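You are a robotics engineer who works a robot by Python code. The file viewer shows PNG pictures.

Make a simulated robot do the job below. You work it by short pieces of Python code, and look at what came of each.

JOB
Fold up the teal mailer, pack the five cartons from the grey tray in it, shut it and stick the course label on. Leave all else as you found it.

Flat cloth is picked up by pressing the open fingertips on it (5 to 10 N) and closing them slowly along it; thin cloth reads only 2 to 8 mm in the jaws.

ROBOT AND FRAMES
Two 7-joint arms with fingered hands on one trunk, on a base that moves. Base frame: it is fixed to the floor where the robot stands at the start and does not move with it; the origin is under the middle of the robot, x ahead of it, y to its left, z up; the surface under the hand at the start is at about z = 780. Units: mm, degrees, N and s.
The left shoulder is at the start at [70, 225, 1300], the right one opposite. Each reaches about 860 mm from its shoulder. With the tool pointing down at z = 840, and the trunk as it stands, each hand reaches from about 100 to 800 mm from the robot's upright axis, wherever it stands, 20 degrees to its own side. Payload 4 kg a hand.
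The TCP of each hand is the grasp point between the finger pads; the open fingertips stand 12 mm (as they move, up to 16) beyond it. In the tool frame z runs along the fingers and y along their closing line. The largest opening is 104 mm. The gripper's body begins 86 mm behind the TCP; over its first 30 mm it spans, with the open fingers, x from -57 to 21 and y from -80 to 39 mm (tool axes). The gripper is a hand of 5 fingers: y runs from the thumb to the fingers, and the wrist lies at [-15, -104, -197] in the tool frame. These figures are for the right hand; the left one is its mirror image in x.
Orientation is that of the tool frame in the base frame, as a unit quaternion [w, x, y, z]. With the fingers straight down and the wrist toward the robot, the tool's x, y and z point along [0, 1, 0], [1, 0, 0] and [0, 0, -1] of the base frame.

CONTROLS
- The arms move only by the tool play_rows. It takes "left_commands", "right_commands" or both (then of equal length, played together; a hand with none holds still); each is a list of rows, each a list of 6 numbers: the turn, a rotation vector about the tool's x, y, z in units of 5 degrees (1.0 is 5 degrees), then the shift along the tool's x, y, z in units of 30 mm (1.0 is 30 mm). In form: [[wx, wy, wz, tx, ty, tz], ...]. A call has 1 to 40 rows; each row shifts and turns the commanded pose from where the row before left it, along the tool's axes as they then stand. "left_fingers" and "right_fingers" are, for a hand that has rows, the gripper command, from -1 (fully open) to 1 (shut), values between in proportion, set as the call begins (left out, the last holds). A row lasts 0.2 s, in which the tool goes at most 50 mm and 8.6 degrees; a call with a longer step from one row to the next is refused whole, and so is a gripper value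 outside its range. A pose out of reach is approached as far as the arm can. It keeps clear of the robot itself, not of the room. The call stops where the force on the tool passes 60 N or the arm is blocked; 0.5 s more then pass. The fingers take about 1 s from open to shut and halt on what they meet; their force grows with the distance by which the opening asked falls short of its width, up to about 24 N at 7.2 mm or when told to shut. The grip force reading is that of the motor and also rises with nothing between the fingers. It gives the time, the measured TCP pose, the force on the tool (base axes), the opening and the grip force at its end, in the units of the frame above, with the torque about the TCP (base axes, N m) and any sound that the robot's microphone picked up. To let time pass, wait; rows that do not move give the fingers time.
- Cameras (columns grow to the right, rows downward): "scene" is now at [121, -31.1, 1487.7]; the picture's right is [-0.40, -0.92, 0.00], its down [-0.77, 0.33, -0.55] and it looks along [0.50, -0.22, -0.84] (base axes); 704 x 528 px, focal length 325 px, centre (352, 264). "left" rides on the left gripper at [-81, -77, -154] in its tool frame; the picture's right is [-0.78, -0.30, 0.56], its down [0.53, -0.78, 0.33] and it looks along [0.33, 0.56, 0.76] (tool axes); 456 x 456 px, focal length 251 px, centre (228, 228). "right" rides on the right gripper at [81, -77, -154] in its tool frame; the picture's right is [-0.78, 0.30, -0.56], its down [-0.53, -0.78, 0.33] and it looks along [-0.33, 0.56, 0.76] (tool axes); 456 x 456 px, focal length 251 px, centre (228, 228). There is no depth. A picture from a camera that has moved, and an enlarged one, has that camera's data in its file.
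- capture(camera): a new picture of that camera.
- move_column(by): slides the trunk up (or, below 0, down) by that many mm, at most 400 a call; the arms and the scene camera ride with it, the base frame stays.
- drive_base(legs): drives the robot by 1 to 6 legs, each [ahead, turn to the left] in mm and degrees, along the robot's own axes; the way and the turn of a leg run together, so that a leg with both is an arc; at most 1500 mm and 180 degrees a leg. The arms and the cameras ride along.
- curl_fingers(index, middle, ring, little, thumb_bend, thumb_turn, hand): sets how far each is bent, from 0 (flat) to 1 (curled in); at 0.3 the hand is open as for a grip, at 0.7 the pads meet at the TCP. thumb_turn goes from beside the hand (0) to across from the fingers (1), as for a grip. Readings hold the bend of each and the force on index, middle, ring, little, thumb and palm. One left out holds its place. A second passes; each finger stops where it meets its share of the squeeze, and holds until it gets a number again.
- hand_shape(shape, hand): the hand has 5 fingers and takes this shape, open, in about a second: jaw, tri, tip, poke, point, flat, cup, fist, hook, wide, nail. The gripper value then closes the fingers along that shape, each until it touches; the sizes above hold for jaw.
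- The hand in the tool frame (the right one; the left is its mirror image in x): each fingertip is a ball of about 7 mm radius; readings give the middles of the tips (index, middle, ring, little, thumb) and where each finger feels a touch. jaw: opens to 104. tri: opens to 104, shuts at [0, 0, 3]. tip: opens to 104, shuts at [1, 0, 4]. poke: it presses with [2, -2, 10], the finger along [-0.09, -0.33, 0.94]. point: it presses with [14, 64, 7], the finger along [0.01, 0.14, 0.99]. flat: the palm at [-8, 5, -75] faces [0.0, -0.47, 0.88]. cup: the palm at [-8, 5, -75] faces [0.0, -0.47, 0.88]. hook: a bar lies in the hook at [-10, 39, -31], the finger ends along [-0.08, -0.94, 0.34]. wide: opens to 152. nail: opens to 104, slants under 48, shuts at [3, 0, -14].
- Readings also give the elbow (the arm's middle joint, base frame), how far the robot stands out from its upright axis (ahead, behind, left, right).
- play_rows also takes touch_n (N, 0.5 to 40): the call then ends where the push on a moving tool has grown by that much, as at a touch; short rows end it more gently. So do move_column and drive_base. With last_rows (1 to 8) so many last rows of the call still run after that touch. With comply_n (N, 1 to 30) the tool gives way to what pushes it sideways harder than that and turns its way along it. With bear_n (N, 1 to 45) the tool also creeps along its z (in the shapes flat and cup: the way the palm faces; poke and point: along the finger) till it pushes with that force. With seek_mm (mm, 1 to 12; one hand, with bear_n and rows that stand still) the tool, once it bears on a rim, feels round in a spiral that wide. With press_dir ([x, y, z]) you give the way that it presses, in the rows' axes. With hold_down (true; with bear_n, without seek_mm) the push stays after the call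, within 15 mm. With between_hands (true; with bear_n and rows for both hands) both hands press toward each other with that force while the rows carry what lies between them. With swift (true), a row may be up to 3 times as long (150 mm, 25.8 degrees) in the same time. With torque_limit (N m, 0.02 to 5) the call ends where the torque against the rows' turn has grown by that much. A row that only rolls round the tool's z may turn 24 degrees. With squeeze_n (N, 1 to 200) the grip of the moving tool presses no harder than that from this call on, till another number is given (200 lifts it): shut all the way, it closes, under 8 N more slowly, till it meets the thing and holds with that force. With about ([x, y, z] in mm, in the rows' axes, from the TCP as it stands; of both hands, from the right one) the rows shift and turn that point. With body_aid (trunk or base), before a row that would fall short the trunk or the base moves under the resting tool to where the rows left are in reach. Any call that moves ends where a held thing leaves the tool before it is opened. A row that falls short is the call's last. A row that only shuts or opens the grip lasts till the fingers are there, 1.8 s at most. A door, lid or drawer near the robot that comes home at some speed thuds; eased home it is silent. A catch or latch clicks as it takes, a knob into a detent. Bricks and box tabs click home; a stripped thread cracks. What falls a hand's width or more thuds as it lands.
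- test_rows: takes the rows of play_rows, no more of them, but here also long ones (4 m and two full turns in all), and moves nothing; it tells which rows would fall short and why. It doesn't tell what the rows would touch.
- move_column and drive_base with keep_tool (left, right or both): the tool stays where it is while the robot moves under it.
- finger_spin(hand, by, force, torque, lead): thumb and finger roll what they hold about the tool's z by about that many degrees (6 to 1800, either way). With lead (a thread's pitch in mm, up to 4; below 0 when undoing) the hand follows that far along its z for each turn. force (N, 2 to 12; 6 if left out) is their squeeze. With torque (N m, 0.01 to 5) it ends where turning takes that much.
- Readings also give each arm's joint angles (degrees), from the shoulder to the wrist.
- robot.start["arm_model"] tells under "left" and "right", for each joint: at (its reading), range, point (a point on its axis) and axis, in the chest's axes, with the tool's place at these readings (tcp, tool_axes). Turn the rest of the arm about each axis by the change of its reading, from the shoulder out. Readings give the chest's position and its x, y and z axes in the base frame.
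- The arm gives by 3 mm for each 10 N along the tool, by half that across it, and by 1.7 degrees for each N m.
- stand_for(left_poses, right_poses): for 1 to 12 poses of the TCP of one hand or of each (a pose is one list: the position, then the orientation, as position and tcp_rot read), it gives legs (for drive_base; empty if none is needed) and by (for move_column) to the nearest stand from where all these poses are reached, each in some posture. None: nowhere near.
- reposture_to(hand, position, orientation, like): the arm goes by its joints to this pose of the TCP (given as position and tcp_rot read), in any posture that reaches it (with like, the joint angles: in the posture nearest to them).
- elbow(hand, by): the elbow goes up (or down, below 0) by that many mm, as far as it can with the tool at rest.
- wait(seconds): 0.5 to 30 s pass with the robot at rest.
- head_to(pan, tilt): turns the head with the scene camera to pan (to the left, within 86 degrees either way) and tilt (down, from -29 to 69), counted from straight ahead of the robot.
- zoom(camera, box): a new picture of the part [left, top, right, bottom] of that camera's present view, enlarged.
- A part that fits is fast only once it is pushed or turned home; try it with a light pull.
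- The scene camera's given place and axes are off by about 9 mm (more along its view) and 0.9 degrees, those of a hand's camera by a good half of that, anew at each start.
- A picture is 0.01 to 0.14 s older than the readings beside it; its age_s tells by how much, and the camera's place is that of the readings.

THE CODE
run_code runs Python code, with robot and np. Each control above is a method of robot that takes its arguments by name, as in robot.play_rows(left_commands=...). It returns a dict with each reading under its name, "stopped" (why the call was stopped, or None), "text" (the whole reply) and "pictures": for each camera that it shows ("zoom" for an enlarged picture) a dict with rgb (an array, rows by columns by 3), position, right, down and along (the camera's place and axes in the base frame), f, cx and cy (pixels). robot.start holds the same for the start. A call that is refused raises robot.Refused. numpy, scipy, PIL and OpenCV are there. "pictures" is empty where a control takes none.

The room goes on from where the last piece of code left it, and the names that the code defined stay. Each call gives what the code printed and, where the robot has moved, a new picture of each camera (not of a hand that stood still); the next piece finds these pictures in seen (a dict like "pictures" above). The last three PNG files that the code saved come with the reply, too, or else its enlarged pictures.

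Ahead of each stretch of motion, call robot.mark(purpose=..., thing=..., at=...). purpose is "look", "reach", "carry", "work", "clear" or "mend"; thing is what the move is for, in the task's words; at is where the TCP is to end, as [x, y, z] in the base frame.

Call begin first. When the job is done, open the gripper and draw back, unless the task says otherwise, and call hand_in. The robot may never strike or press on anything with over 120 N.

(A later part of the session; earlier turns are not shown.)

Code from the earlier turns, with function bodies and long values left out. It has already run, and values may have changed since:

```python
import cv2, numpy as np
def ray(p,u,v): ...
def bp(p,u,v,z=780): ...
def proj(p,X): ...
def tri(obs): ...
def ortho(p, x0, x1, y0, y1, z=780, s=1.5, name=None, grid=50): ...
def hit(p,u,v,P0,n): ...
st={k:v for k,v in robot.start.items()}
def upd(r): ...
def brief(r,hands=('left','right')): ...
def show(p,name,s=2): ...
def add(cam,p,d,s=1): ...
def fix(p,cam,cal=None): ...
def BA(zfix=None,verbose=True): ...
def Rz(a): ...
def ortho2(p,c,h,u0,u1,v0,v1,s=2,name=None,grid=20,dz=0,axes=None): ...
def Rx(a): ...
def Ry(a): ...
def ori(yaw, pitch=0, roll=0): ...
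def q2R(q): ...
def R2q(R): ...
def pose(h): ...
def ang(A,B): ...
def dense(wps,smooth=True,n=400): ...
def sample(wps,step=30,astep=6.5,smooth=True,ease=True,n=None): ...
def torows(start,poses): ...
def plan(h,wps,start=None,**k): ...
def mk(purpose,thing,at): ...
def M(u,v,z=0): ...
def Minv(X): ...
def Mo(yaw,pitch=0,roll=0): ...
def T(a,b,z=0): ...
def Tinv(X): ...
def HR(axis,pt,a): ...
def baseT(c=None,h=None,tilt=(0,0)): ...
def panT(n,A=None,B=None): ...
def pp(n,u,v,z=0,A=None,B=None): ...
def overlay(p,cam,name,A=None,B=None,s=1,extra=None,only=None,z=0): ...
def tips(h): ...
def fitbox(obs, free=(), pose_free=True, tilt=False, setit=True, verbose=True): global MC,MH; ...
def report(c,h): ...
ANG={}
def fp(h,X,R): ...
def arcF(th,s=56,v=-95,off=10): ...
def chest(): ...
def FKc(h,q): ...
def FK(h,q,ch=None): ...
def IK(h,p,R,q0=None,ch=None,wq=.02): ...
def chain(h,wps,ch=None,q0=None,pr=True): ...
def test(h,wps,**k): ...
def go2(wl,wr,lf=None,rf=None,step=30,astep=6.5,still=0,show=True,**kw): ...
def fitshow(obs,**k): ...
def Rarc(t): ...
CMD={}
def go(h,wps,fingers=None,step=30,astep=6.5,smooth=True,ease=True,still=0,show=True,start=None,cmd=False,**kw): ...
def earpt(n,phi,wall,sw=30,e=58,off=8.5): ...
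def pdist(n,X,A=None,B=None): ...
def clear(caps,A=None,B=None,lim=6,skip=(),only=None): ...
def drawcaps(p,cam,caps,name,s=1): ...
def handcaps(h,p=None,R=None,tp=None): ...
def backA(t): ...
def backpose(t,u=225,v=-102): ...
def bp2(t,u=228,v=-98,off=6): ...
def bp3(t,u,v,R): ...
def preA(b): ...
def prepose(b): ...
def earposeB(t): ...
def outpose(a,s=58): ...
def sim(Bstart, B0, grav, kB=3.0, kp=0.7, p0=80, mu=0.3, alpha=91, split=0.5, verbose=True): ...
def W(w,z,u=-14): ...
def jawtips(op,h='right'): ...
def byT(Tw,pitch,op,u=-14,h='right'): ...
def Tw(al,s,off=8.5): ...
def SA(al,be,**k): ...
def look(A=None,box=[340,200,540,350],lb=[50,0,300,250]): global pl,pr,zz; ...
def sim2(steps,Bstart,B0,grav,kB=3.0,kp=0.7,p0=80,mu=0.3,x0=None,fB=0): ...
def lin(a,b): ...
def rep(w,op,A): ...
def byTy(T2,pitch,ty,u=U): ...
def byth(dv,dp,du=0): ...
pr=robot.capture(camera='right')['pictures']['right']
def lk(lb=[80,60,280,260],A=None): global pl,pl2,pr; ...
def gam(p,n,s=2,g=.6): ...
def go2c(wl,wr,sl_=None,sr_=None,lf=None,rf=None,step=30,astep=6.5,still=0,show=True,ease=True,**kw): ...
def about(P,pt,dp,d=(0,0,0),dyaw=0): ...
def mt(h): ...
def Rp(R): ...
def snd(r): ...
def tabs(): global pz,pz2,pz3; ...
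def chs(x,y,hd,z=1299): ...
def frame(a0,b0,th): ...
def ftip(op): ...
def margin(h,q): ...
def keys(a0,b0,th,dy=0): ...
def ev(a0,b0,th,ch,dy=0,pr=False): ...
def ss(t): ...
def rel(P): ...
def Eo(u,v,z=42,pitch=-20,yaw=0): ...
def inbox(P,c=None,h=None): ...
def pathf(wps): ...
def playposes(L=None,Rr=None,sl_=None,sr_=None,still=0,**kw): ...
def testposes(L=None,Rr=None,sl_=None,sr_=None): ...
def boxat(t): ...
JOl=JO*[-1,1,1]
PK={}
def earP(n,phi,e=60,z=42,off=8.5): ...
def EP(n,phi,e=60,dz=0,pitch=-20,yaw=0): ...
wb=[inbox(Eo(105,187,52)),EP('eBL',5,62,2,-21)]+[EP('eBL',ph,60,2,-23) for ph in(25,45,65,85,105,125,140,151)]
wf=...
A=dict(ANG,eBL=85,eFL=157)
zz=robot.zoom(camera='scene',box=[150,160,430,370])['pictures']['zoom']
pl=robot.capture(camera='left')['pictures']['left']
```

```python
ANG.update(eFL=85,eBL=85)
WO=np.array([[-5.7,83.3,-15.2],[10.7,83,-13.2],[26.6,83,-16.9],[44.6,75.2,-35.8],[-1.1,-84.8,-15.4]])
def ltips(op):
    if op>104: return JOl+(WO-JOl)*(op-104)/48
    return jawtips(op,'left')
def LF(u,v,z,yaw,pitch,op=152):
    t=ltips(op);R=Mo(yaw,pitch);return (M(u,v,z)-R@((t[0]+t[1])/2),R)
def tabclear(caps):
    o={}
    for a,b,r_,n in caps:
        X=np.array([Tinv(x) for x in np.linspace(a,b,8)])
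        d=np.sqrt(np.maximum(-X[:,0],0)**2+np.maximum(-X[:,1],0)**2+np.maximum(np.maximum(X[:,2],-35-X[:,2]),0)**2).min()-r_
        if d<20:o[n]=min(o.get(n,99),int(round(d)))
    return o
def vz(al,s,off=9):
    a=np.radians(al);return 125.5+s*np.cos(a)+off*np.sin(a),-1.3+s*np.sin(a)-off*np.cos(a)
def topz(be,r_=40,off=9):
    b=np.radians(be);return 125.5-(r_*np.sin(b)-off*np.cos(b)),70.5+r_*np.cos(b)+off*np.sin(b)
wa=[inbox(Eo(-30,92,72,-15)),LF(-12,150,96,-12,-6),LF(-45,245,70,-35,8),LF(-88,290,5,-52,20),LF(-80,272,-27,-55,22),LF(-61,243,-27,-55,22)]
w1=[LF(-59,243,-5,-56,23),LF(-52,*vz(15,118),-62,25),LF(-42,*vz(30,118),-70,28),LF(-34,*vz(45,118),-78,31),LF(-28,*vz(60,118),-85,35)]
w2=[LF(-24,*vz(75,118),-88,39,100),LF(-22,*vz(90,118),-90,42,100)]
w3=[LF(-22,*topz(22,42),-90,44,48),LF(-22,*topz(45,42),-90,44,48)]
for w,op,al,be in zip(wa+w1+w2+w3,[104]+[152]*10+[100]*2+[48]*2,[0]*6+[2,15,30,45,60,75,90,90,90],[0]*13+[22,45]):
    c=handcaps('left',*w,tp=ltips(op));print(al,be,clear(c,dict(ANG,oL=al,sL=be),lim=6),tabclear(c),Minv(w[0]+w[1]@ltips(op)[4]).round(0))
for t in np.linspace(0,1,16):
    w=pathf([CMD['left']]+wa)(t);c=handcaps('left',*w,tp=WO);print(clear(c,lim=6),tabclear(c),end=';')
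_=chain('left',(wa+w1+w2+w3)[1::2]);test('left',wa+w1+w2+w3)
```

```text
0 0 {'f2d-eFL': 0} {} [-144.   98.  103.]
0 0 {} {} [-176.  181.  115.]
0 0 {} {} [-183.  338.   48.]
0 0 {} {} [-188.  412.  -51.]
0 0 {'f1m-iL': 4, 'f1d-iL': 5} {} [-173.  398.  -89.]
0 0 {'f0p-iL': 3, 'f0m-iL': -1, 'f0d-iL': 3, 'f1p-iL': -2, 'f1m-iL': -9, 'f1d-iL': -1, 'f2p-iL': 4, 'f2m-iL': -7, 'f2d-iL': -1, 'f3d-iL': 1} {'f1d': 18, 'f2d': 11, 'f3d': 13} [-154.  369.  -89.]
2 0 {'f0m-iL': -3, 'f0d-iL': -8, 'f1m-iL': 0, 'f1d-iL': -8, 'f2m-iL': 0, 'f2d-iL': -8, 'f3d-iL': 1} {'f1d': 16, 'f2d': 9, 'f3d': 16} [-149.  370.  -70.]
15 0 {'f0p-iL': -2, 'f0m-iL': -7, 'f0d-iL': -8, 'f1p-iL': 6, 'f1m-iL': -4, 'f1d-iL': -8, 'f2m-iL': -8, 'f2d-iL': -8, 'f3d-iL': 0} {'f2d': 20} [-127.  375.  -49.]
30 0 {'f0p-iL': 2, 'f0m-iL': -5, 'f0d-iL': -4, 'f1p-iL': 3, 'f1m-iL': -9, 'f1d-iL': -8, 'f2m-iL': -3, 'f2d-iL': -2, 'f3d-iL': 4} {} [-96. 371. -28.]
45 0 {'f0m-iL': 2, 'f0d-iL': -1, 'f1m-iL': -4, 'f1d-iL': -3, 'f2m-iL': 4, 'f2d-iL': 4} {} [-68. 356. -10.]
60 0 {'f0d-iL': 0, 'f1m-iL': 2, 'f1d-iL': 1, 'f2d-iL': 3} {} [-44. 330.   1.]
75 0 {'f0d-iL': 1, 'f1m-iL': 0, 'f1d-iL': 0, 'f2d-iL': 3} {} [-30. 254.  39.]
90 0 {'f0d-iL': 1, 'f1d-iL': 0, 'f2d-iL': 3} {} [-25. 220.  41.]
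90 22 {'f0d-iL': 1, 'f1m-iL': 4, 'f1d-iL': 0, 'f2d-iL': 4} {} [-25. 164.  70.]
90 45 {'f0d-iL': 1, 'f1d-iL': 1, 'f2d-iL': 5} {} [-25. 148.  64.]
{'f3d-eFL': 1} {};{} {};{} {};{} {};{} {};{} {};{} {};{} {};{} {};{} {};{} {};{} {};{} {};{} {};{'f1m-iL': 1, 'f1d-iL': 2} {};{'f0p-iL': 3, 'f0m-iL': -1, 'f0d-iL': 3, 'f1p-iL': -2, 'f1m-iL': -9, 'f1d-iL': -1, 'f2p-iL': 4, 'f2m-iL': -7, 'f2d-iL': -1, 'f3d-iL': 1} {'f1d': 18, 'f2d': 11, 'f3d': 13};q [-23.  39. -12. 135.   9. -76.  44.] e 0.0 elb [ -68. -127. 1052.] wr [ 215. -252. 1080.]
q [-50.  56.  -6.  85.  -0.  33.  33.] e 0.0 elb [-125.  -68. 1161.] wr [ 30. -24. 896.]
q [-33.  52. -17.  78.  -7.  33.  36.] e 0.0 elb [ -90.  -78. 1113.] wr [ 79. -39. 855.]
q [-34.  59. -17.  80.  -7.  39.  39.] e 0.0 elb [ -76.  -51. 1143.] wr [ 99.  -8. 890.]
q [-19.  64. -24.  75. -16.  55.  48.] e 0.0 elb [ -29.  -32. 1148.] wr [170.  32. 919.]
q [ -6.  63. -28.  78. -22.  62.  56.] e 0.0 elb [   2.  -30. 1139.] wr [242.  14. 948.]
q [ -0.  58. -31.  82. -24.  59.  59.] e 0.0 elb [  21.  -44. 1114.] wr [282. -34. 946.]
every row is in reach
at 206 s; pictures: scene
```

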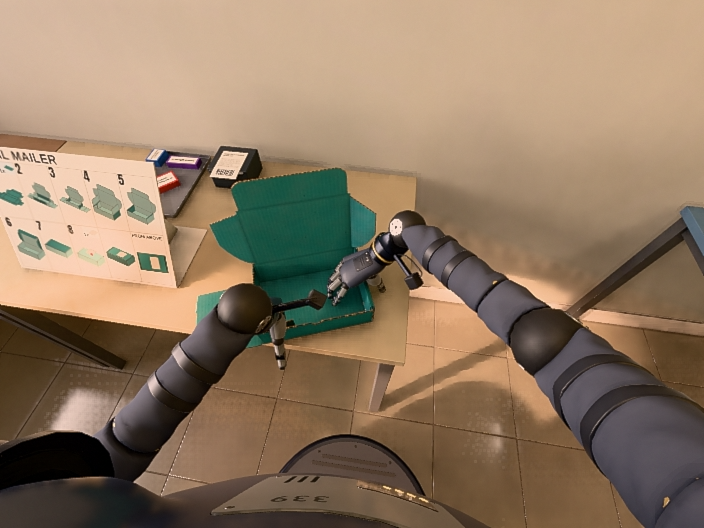

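```python
wa=[inbox(Eo(-32,90,74,-15)),LF(-12,150,98,-12,-6),LF(-45,245,70,-35,10),LF(-88,290,0,-52,24),LF(-80,273,-36,-55,28),LF(-62,244,-36,-55,28)]
w1=[LF(-59,243,-10,-56,28),LF(-52,*vz(14,118),-62,29),LF(-42,*vz(30,118),-70,31),LF(-34,*vz(45,118),-78,33),LF(-28,*vz(60,118),-85,36)]
mk('reach','left side flap of the teal mailer',wa[-1][0])
r=go('left',wa,cmd=True,step=36,astep=7,fingers=-1);mt('left')
if not r['stopped'] and np.linalg.norm(np.array(r['left_position'])-wa[-1][0])<8:
    mk('work','left side wall of the teal mailer',w1[-1][0])
    r=go('left',w1,cmd=True,step=16,astep=4.5);mt('left');print(st['right_wrist_force'])
def lk2(A=None,box=[130,170,410,380]):
    global zz,pl,pr
    zz=robot.zoom(camera='scene',box=box)['pictures']['zoom'];overlay(zz,'scene','a.png',s=2,A=A)
    pl=robot.capture(camera='left')['pictures']['left'];overlay(pl,'left','b.png',s=2,A=A)
    pr=robot.zoom(camera='right',box=[170,0,390,220])['pictures']['zoom'];overlay(pr,'right','c.png',s=2,A=A)
lk2(dict(ANG,oL=55,sL=15))
```

```text
t 210.5 stopped: None
left p [ 229.2 -126.4  696.3] q [0.205, 0.825, 0.511, 0.125] F [0.5, 0.0, -0.4] T [0.02, 0.02, 0.03] w 151.3 ff [0.0, 0.4, 0.0, 0.1, 0.0, 0.0] J [-26.9, 48.9, -22.7, 66.7, -1.4, 44.5, 30.4]
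{'left_touch': [None, [10.5, 80.5, -64.2], None, None, None], 'right_still pressing with': 27, 'right_touch': [None, [-7.9, 62.6, 10.2], None, None, None], "left joints allow a turn about the tool's z of": [210.0, -100.0]}
 rows 15 err [0.7 3.3 1.1] 0.5
left [[-67.2, 242.2, -35.5], [-53.2, 250.7, -36.7], [-40.3, 260.5, -32.8], [-34.3, 284.1, -19.2], [-145.9, 365.6, -111.8]]
t 213.4 stopped: None
left p [ 312.2 -136.8  820.5] q [0.298, 0.911, 0.274, 0.086] F [-0.6, 1.9, -0.6] T [0.05, 0.02, -0.01] w 151.4 ff [0.9, 0.2, 0.0, 0.0, 0.0, 0.1] J [-5.2, 62.9, -34.2, 69.8, -17.7, 64.4, 49.4]
{'left_touch': [[-9.6, 88.2, -9.2], None, None, None, None], 'right_still pressing with': 27, 'right_touch': [None, [-8.4, 61.9, 11.2], None, None, None], "left joints allow a turn about the tool's z of": [220.0, -250.0]}
 rows 12 err [2.8 1.4 1.7] 0.7
left [[-33.3, 192.6, 97.6], [-15.9, 192.1, 98.4], [-0.9, 195.0, 100.3], [16.2, 213.0, 111.4], [-38.8, 326.0, 1.1]]
[-0.6, -9.1, 27.5]
at 216 s; pictures: scene, left, a.png, b.png, c.png
```

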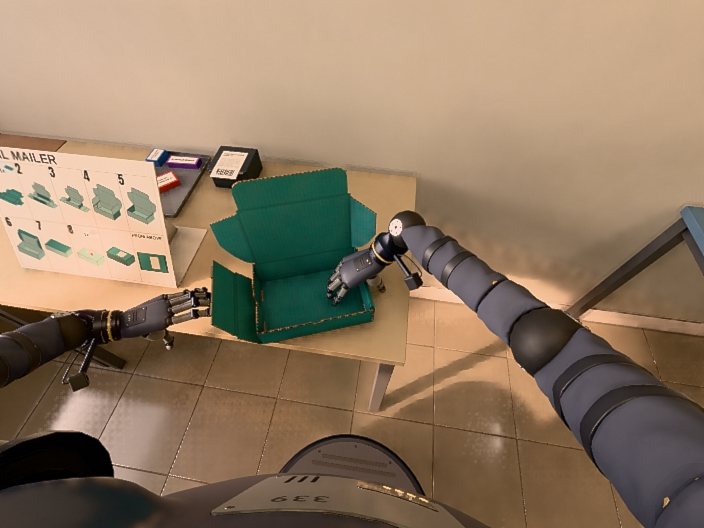

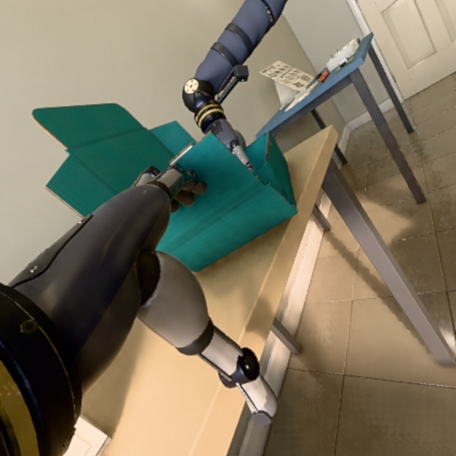

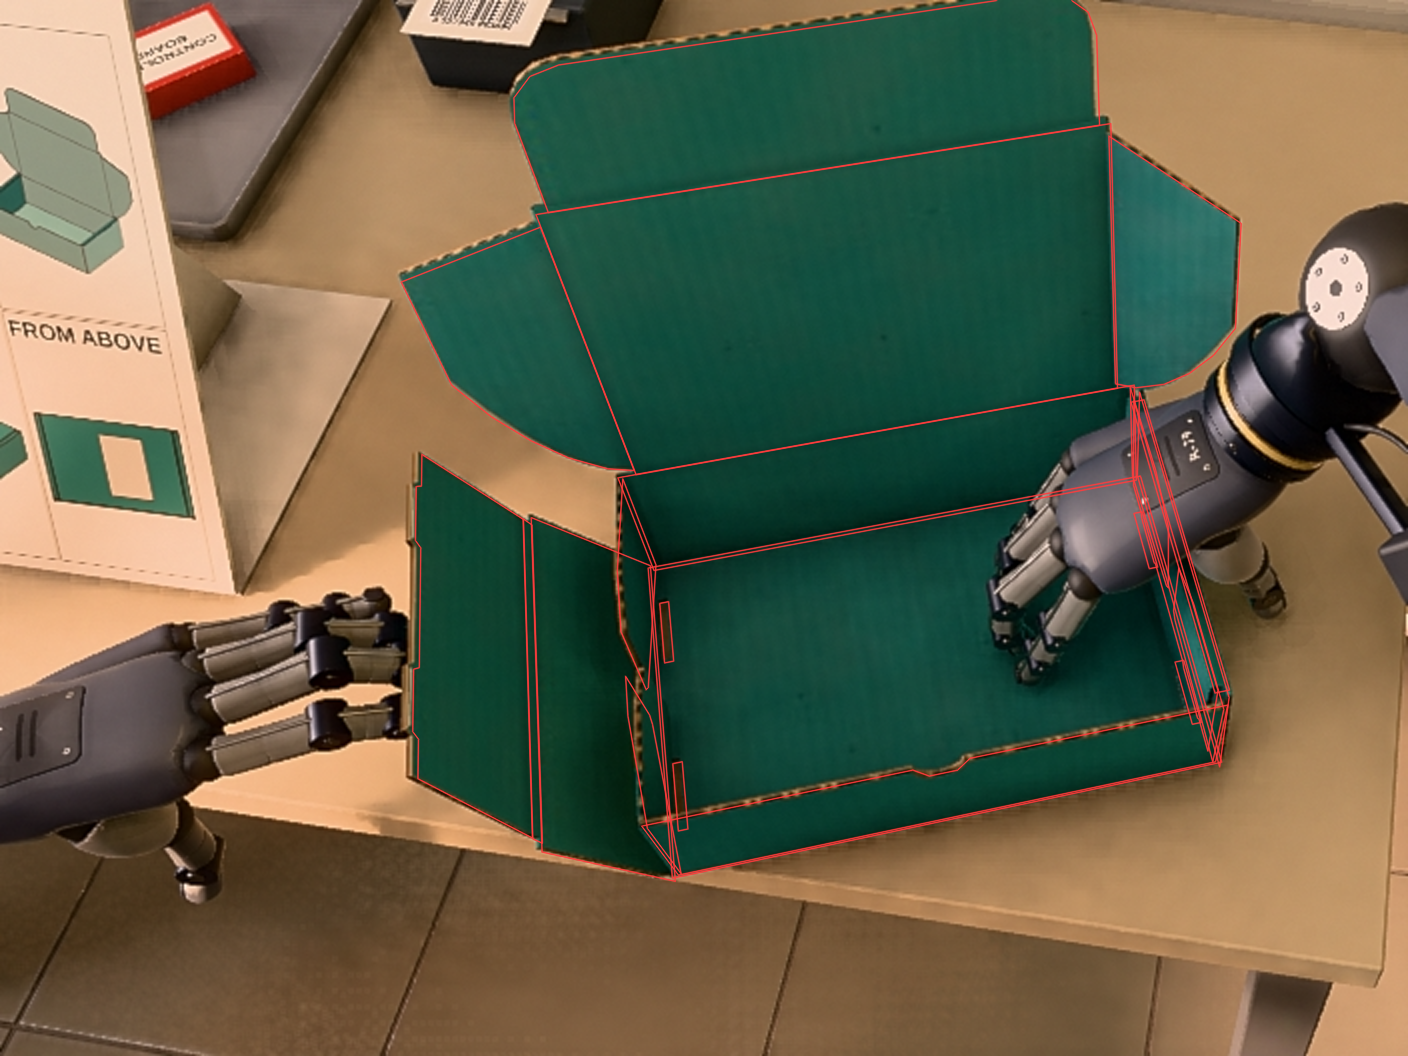

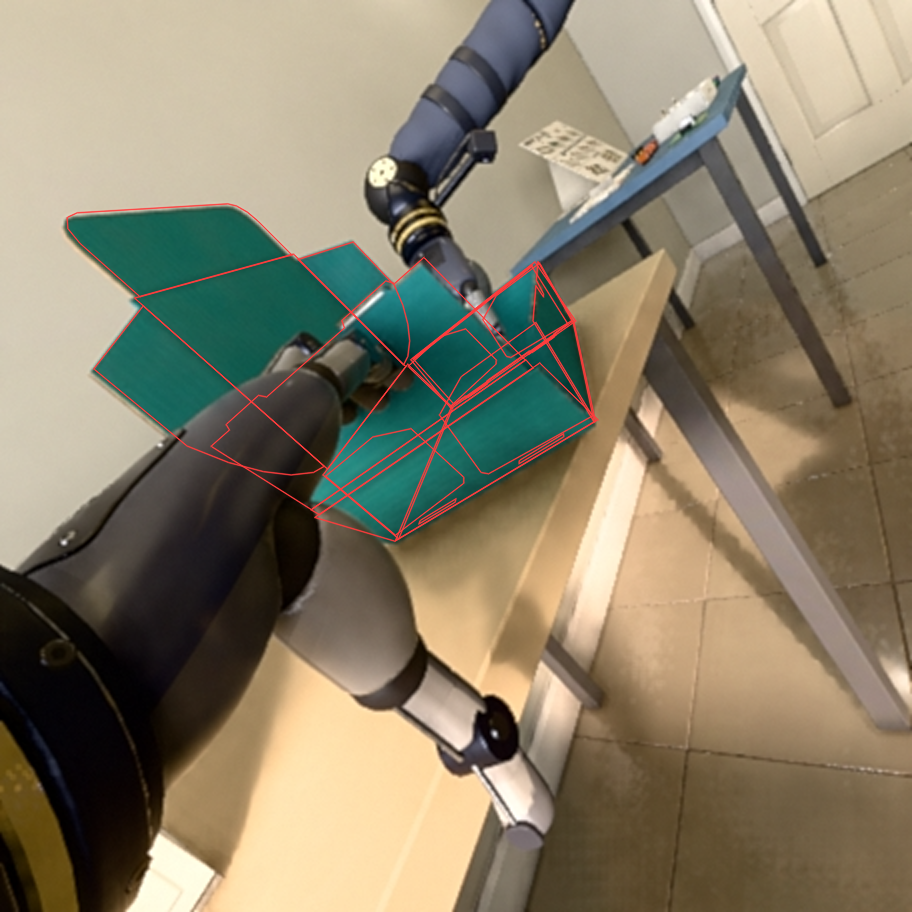

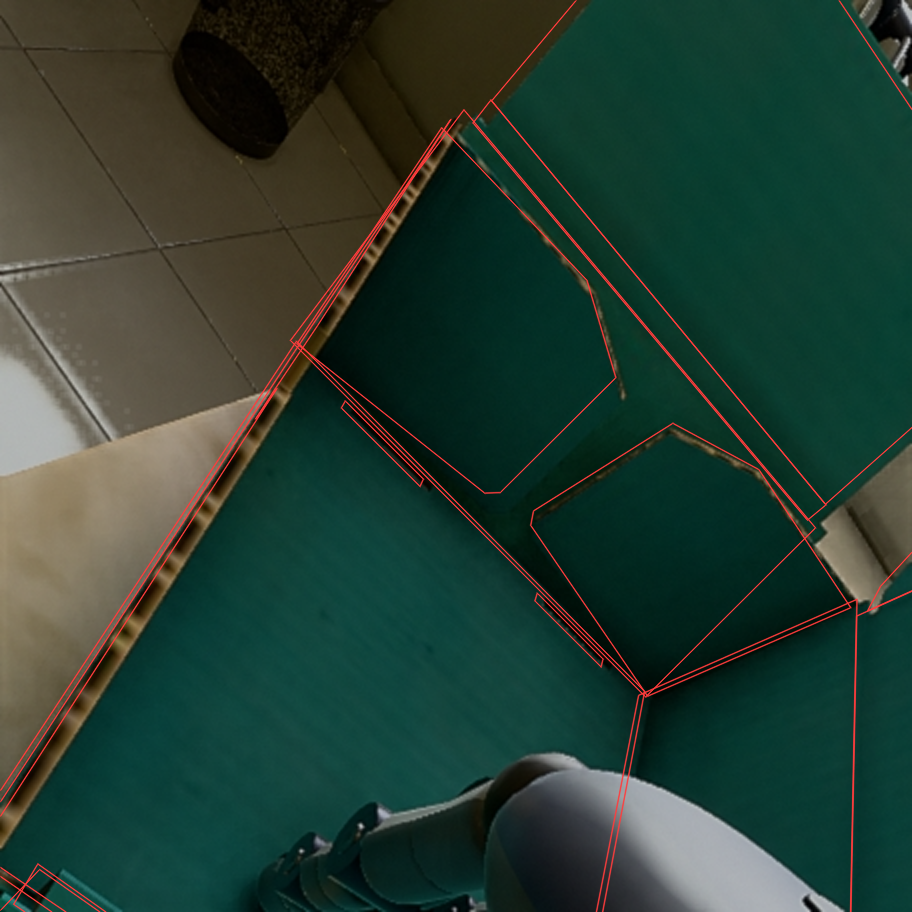

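```python
w2=[LF(-24,*vz(76,118),-88,39,100),LF(-22,*vz(92,118),-90,42,100)]
w3=[LF(-22,*topz(27,42),-90,44,42),LF(-22,*topz(52,41),-90,44,42)]
mk('work','left side wall of the teal mailer',w3[-1][0])
r=go('left',w2,cmd=True,step=14,astep=4,fingers=1-100/76);mt('left')
if not r['stopped'] and np.linalg.norm(st['left_wrist_force'])<8:
    r=go('left',w3,cmd=True,step=12,astep=4,fingers=1-42/76);mt('left');print(st['left_fingertips'])
lk2(dict(ANG,oL=88,sL=55))
```

```text
t 217.8 stopped: None
left p [ 355.4 -197.1  864.8] q [0.345, 0.905, 0.233, 0.086] F [-0.6, 0.4, 0.0] T [0.0, -0.01, 0.01] w 96.9 ff [0.0, 1.0, 0.0, 0.1, 0.1, 0.1] J [1.1, 61.6, -35.8, 78.1, -20.0, 61.8, 55.6]
{'left_touch': [None, [7.1, 57.6, 12.5], None, None, None], 'right_still pressing with': 27, 'right_touch': [None, [-8.0, 62.2, 11.3], None, None, None], "left joints allow a turn about the tool's z of": [230.0, -240.0]}
 rows 9 err [-0.   2.1  0.4] 0.5
left [[-29.5, 133.7, 115.3], [-13.0, 132.4, 116.0], [3.4, 134.5, 120.3], [18.2, 148.2, 130.2], [-24.1, 218.3, 42.7]]
t 219.7 stopped: None
left p [ 381.3 -242.4  870.6] q [0.363, 0.898, 0.23, 0.092] F [-0.7, 2.4, 0.6] T [-0.08, -0.04, 0.0] w 41.3 ff [2.9, 0.5, 0.0, 0.1, 0.0, 0.0] J [4.2, 57.6, -37.6, 81.4, -21.9, 56.7, 57.7]
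{'left_touch': [[-9.8, 30.4, 12.4], [7.4, 28.5, 12.2], None, None, None], 'right_still pressing with': 27, 'right_touch': [None, [-8.2, 62.0, 9.6], None, None, None], "left joints allow a turn about the tool's z of": [230.0, -230.0]}
 rows 7 err [-0.2  3.6  1.6] 0.2
left [[-28.7, 102.0, 104.0], [-11.8, 101.0, 105.2], [4.0, 104.9, 107.0], [18.7, 110.3, 117.0], [-23.5, 142.9, 65.2]]
[[-5.6, 27.7, 4.2], [11.3, 29.2, 4.0], [27.1, 27.6, -0.1], [41.7, 30.7, -11.1], [-0.5, -28.7, 3.7]]
at 222 s; pictures: scene, left, a.png, b.png, c.png
```

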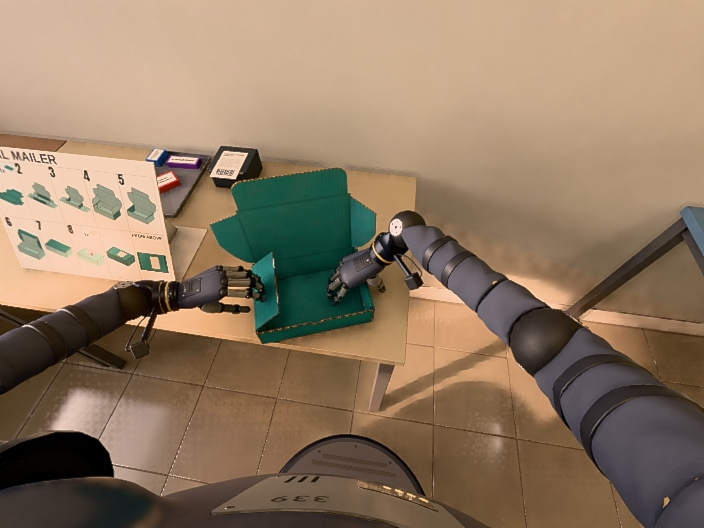

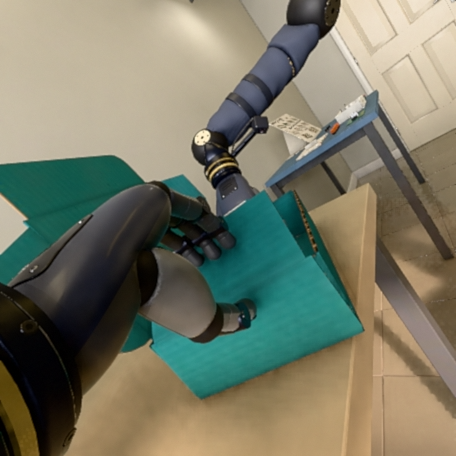

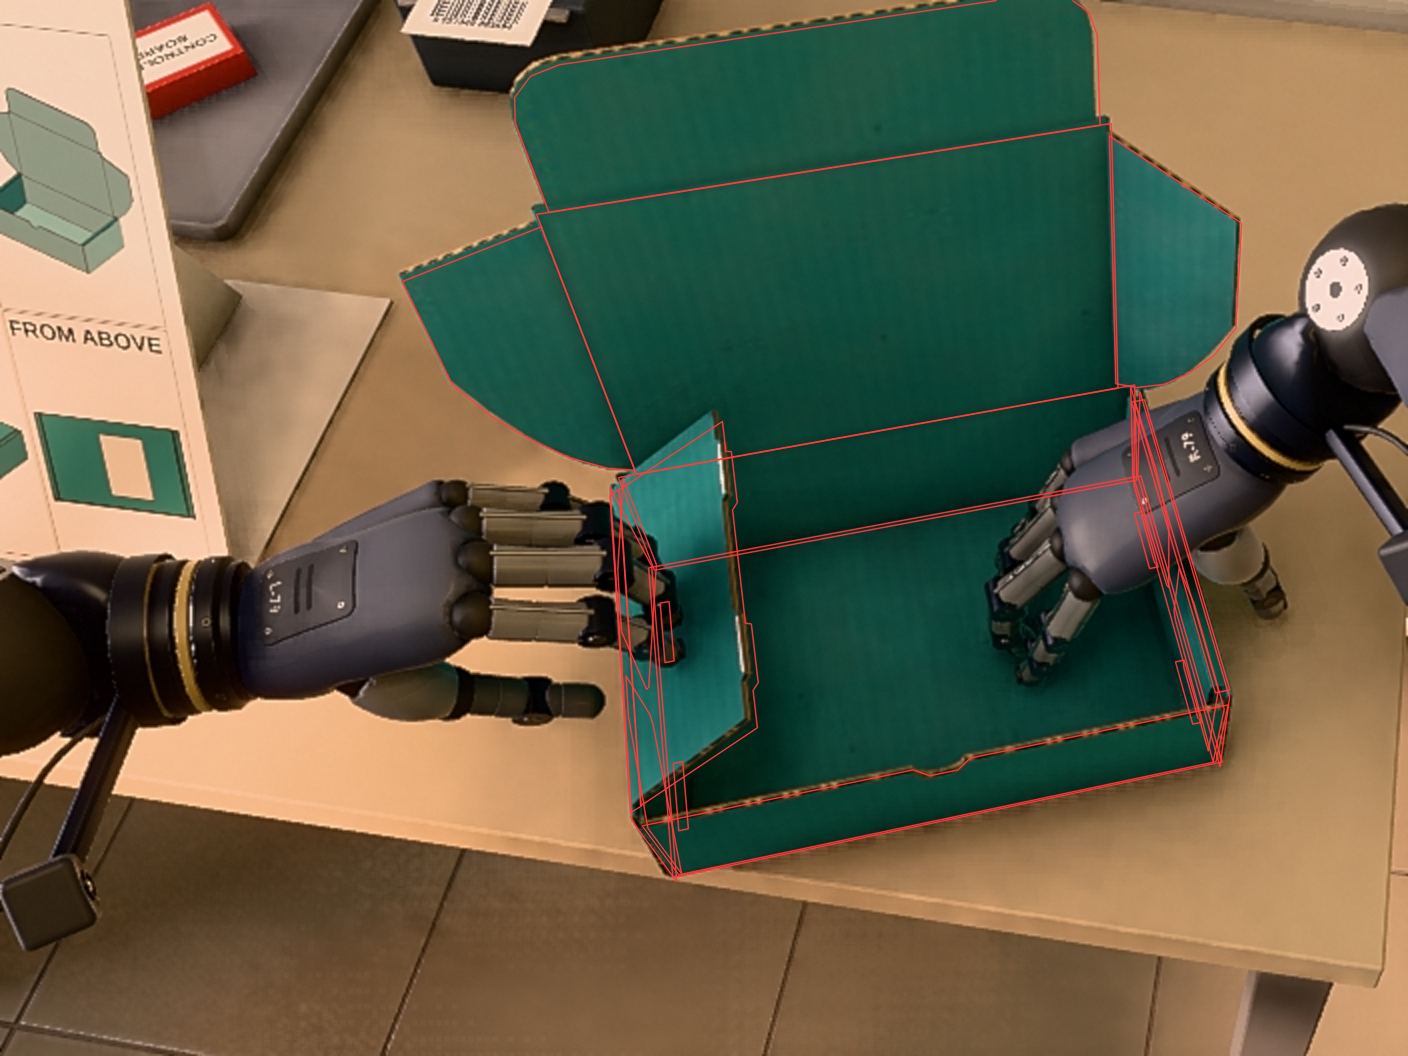

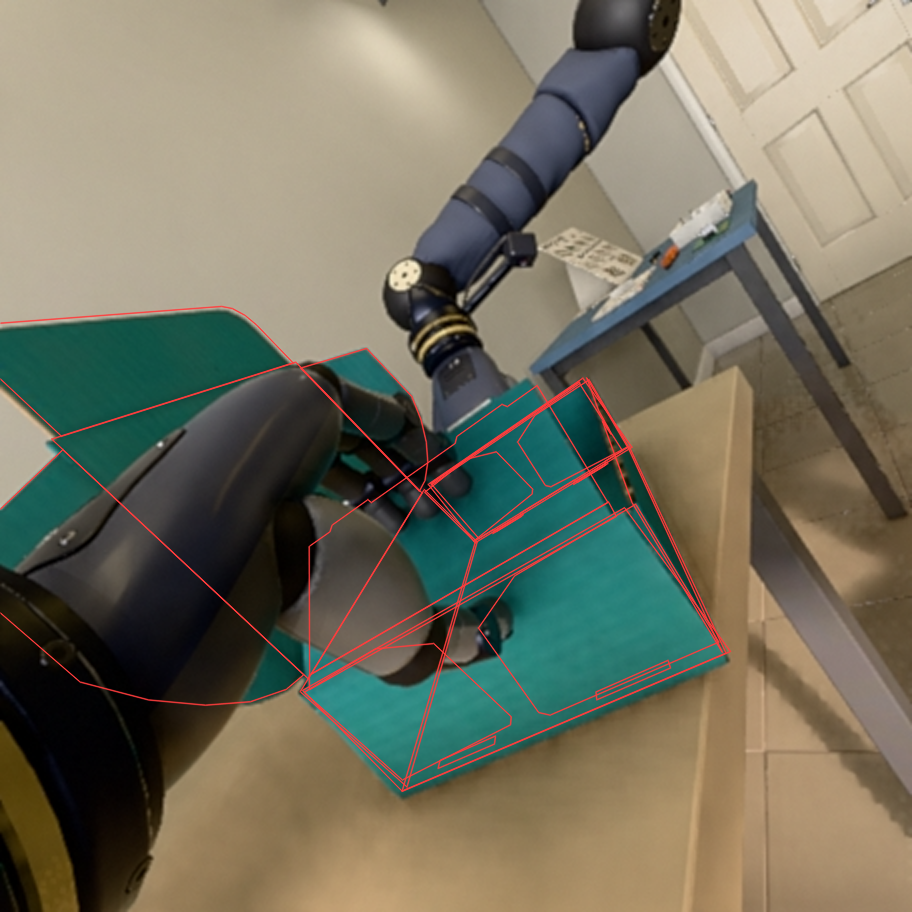

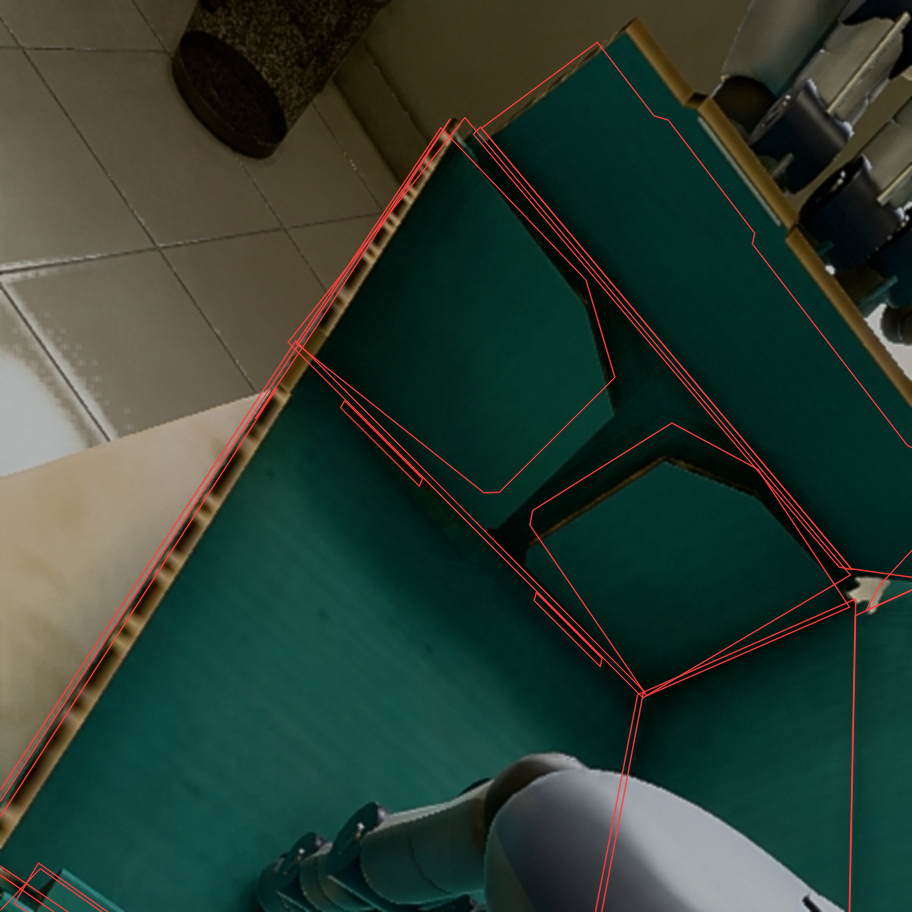

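```python
def LT(v,z,pitch,op=42,u=-22):
    R=Mo(-90,pitch);return (M(u,v,z)-R@ltips(op)[4],R)
w4=[LT(137,62,32),LT(135.5,60,18)]
mk('work','left inner wall of the teal mailer',w4[-1][0])
r=go('left',w4,cmd=True,step=8,astep=4);mt('left')
ANG.update(eFL=97,eBL=97,oL=89,sL=92)
def lk3():
    global zz,pr
    zz=robot.zoom(camera='scene',box=[200,220,380,355])['pictures']['zoom'];overlay(zz,'scene','a.png',s=2)
    pr=robot.zoom(camera='right',box=[230,20,400,190])['pictures']['zoom'];overlay(pr,'right','c.png',s=2);gam(pr,'b.png',g=.5)
lk3()
```

```text
t 223.9 stopped: None
left p [ 392.  -254.   856.3] q [0.154, 0.957, 0.244, 0.036] F [0.3, 0.6, 1.8] T [-0.04, -0.06, 0.04] w 42.1 ff [0.0, 2.3, 0.1, 0.1, 0.1, 0.0] J [23.3, 65.5, -58.8, 96.6, -51.8, 34.0, 92.1]
{'left_touch': [None, [12.2, 26.7, 12.0], None, None, None], 'right_still pressing with': 27, 'right_touch': [None, [-8.0, 62.3, 11.3], None, None, None], "left joints allow a turn about the tool's z of": [240.0, -30.0]}
 rows 8 err [2.2 1.7 2.1] 0.5
left [[-25.0, 81.9, 78.2], [-7.6, 81.2, 78.8], [7.7, 83.1, 82.0], [22.4, 83.5, 93.4], [-19.7, 135.6, 61.0]]
at 225 s; pictures: scene, left, a.png, c.png, b.png
```

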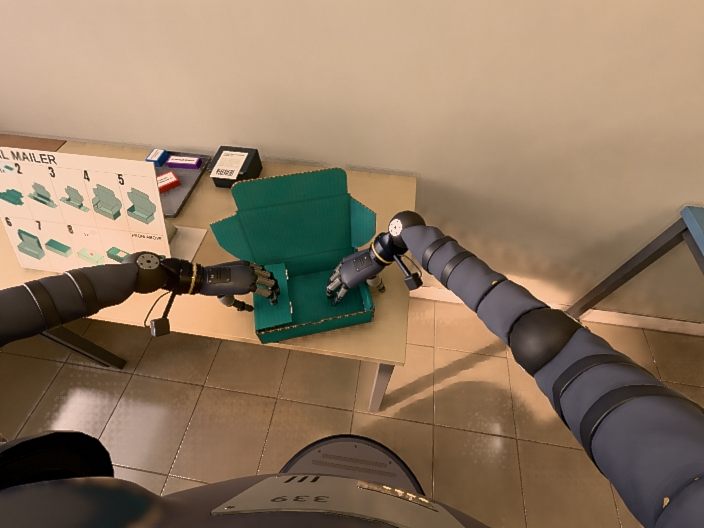

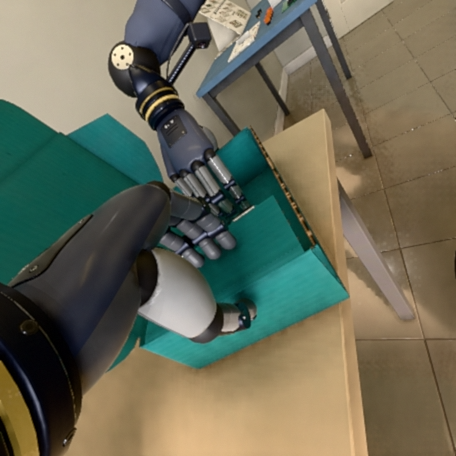

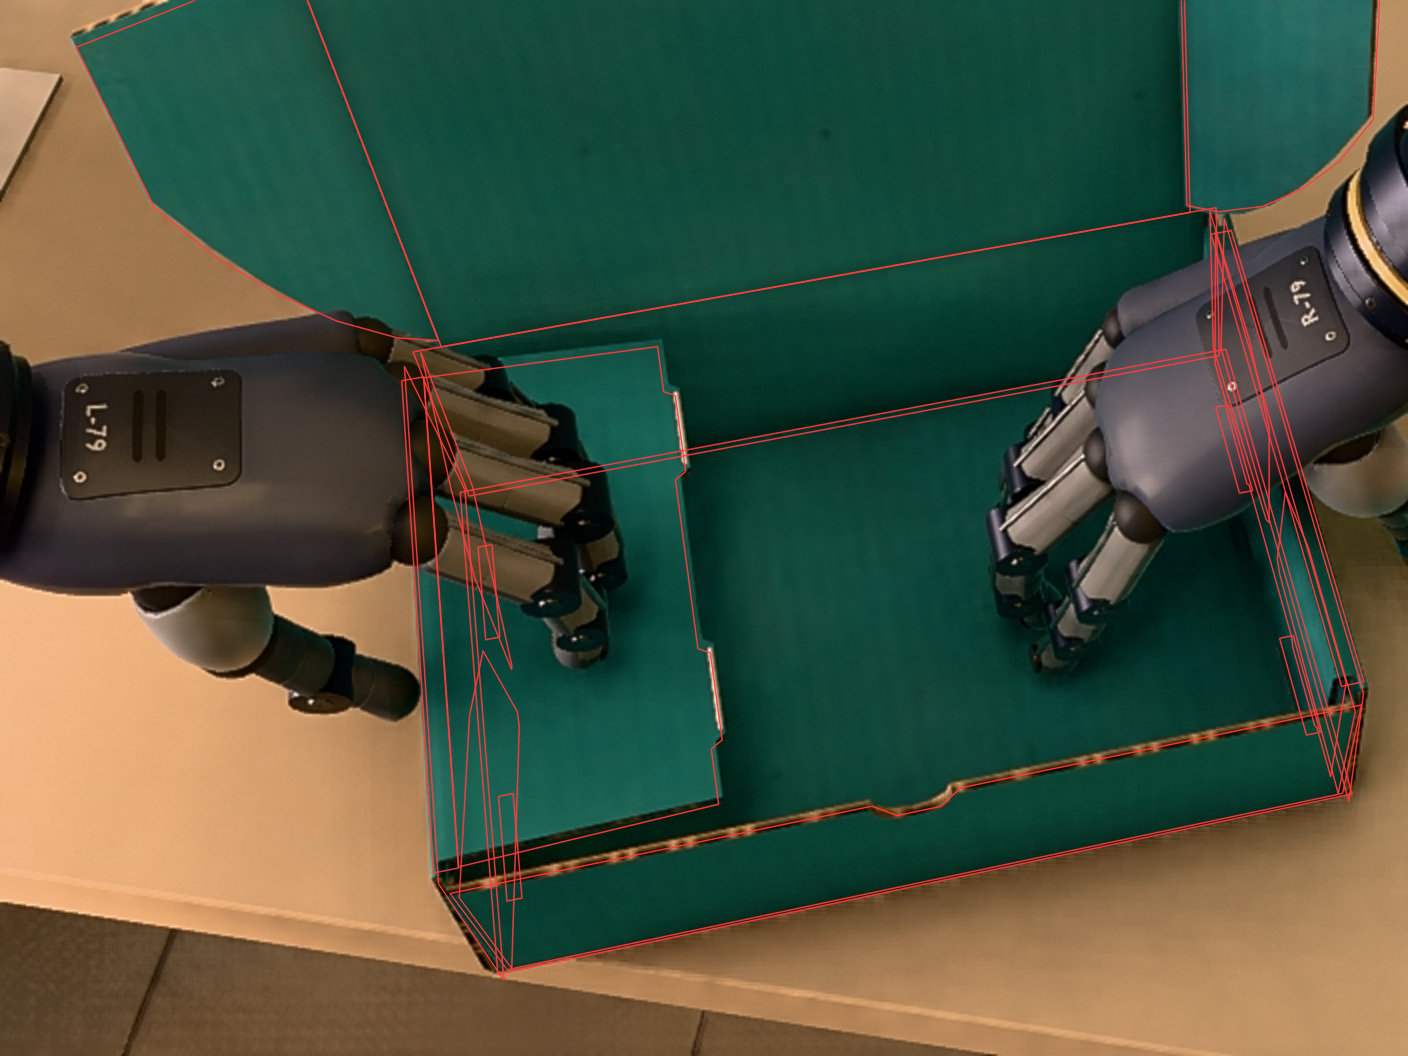

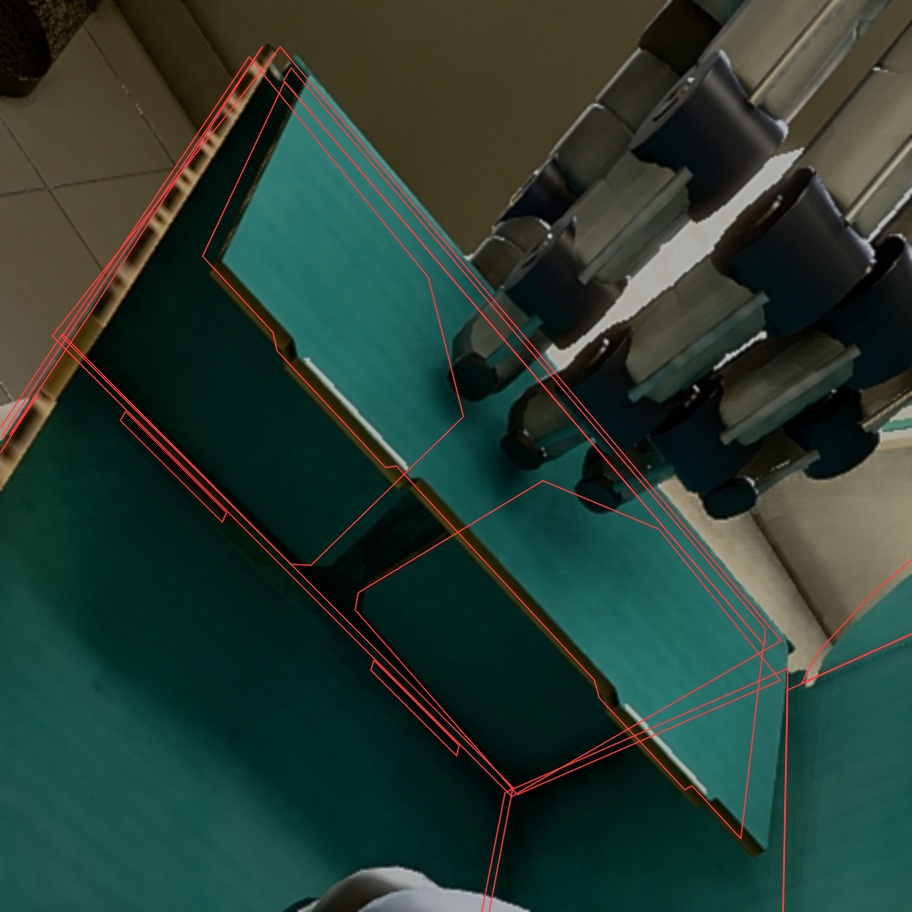

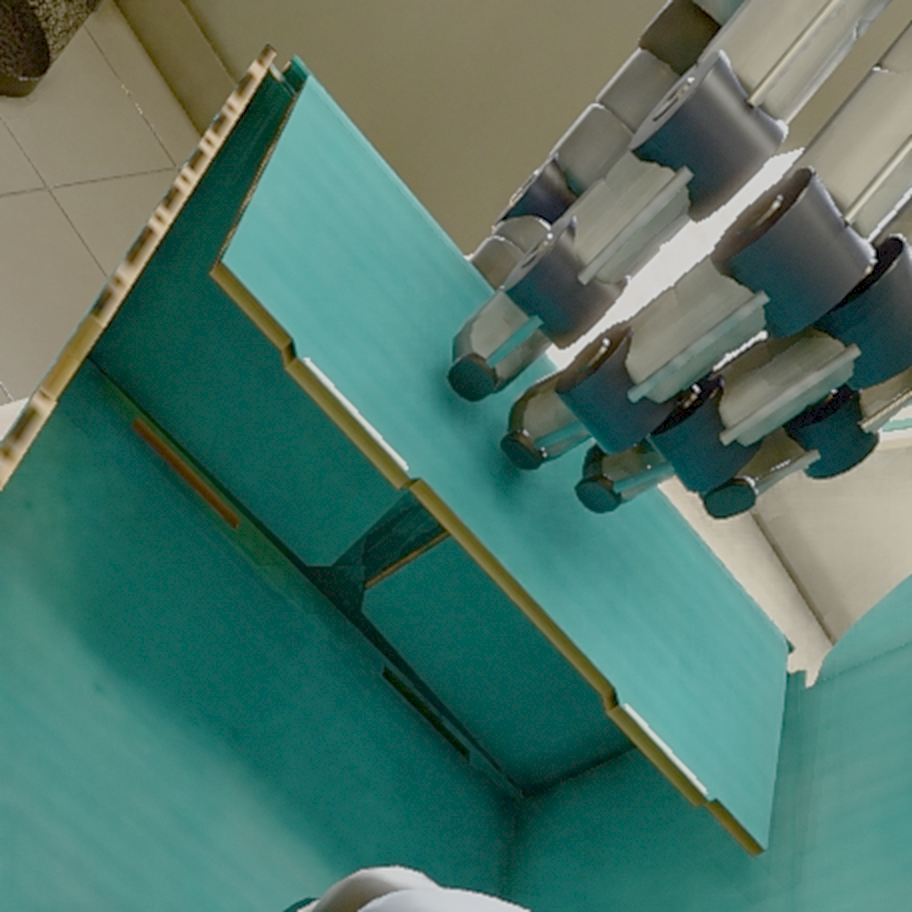

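```python
w5=[LT(135,55,3),LT(135.5,38,-5)]
mk('work','left inner wall of the teal mailer',M(-20,113,14))
r=go('left',w5,cmd=True,step=7,astep=3,touch_n=12);mt('left')
if not r['stopped']:
    r=go('left',[(M(-22,111,24),Mo(-90,-5)),(M(-22,113,13.5),Mo(-90,-5))],cmd=True,step=5,astep=3,fingers=1-30/76);mt('left');print(st['left_fingertips'])
ANG.update(eFL=92,eBL=92,oL=90,sL=105,iL=55);lk3()
```

```text
t 227.7 stopped: None
left p [ 393.4 -256.8  823. ] q [-0.04, 0.969, 0.246, -0.011] F [-0.1, -0.7, 2.8] T [-0.06, -0.07, -0.03] w 42.1 ff [1.3, 1.4, 0.0, 0.1, 0.2, 0.0] J [41.4, 60.2, -77.1, 100.1, -97.2, 38.3, 139.4]
{'left_touch': [[-6.1, 24.3, 9.3], [12.0, 27.7, 11.3], None, None, None], 'right_still pressing with': 27, 'right_touch': [None, [-7.8, 61.4, 11.3], None, None, None], "left joints allow a turn about the tool's z of": [270.0, -20.0]}
 rows 10 err [2.4 1.  2. ] 0.5
left [[-25.2, 79.1, 33.7], [-8.4, 77.0, 33.9], [7.5, 78.6, 38.0], [22.1, 74.5, 48.7], [-19.7, 135.2, 38.9]]
t 229.6 stopped: None
left p [ 388.9 -252.7  802.9] q [-0.04, 0.968, 0.247, -0.013] F [-0.5, 1.3, 7.1] T [0.0, -0.01, 0.01] w 28.8 ff [4.3, 0.6, 0.0, 0.0, 4.8, 0.0] J [39.4, 58.8, -77.3, 96.5, -95.6, 36.6, 135.8]
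{'left_touch': [[-5.5, 13.2, 5.7], [10.6, 14.5, 5.6], None, None, [0.1, -14.7, 2.4]], 'right_still pressing with': 27, 'right_touch': [None, [-8.4, 61.6, 11.7], None, None, None], "left joints allow a turn about the tool's z of": [270.0, -20.0]}
 rows 7 err [ 1.  -0.5  6.6] 0.4
left [[-27.3, 94.2, 15.4], [-9.8, 92.3, 14.8], [6.0, 93.1, 18.9], [20.1, 91.6, 31.0], [-21.8, 132.9, 20.6]]
[[-5.8, 18.2, 3.2], [11.7, 20.1, 3.6], [27.5, 18.9, -0.5], [41.5, 19.3, -12.8], [-0.5, -20.8, 1.3]]
at 230 s; pictures: scene, left, a.png, c.png, b.png
```

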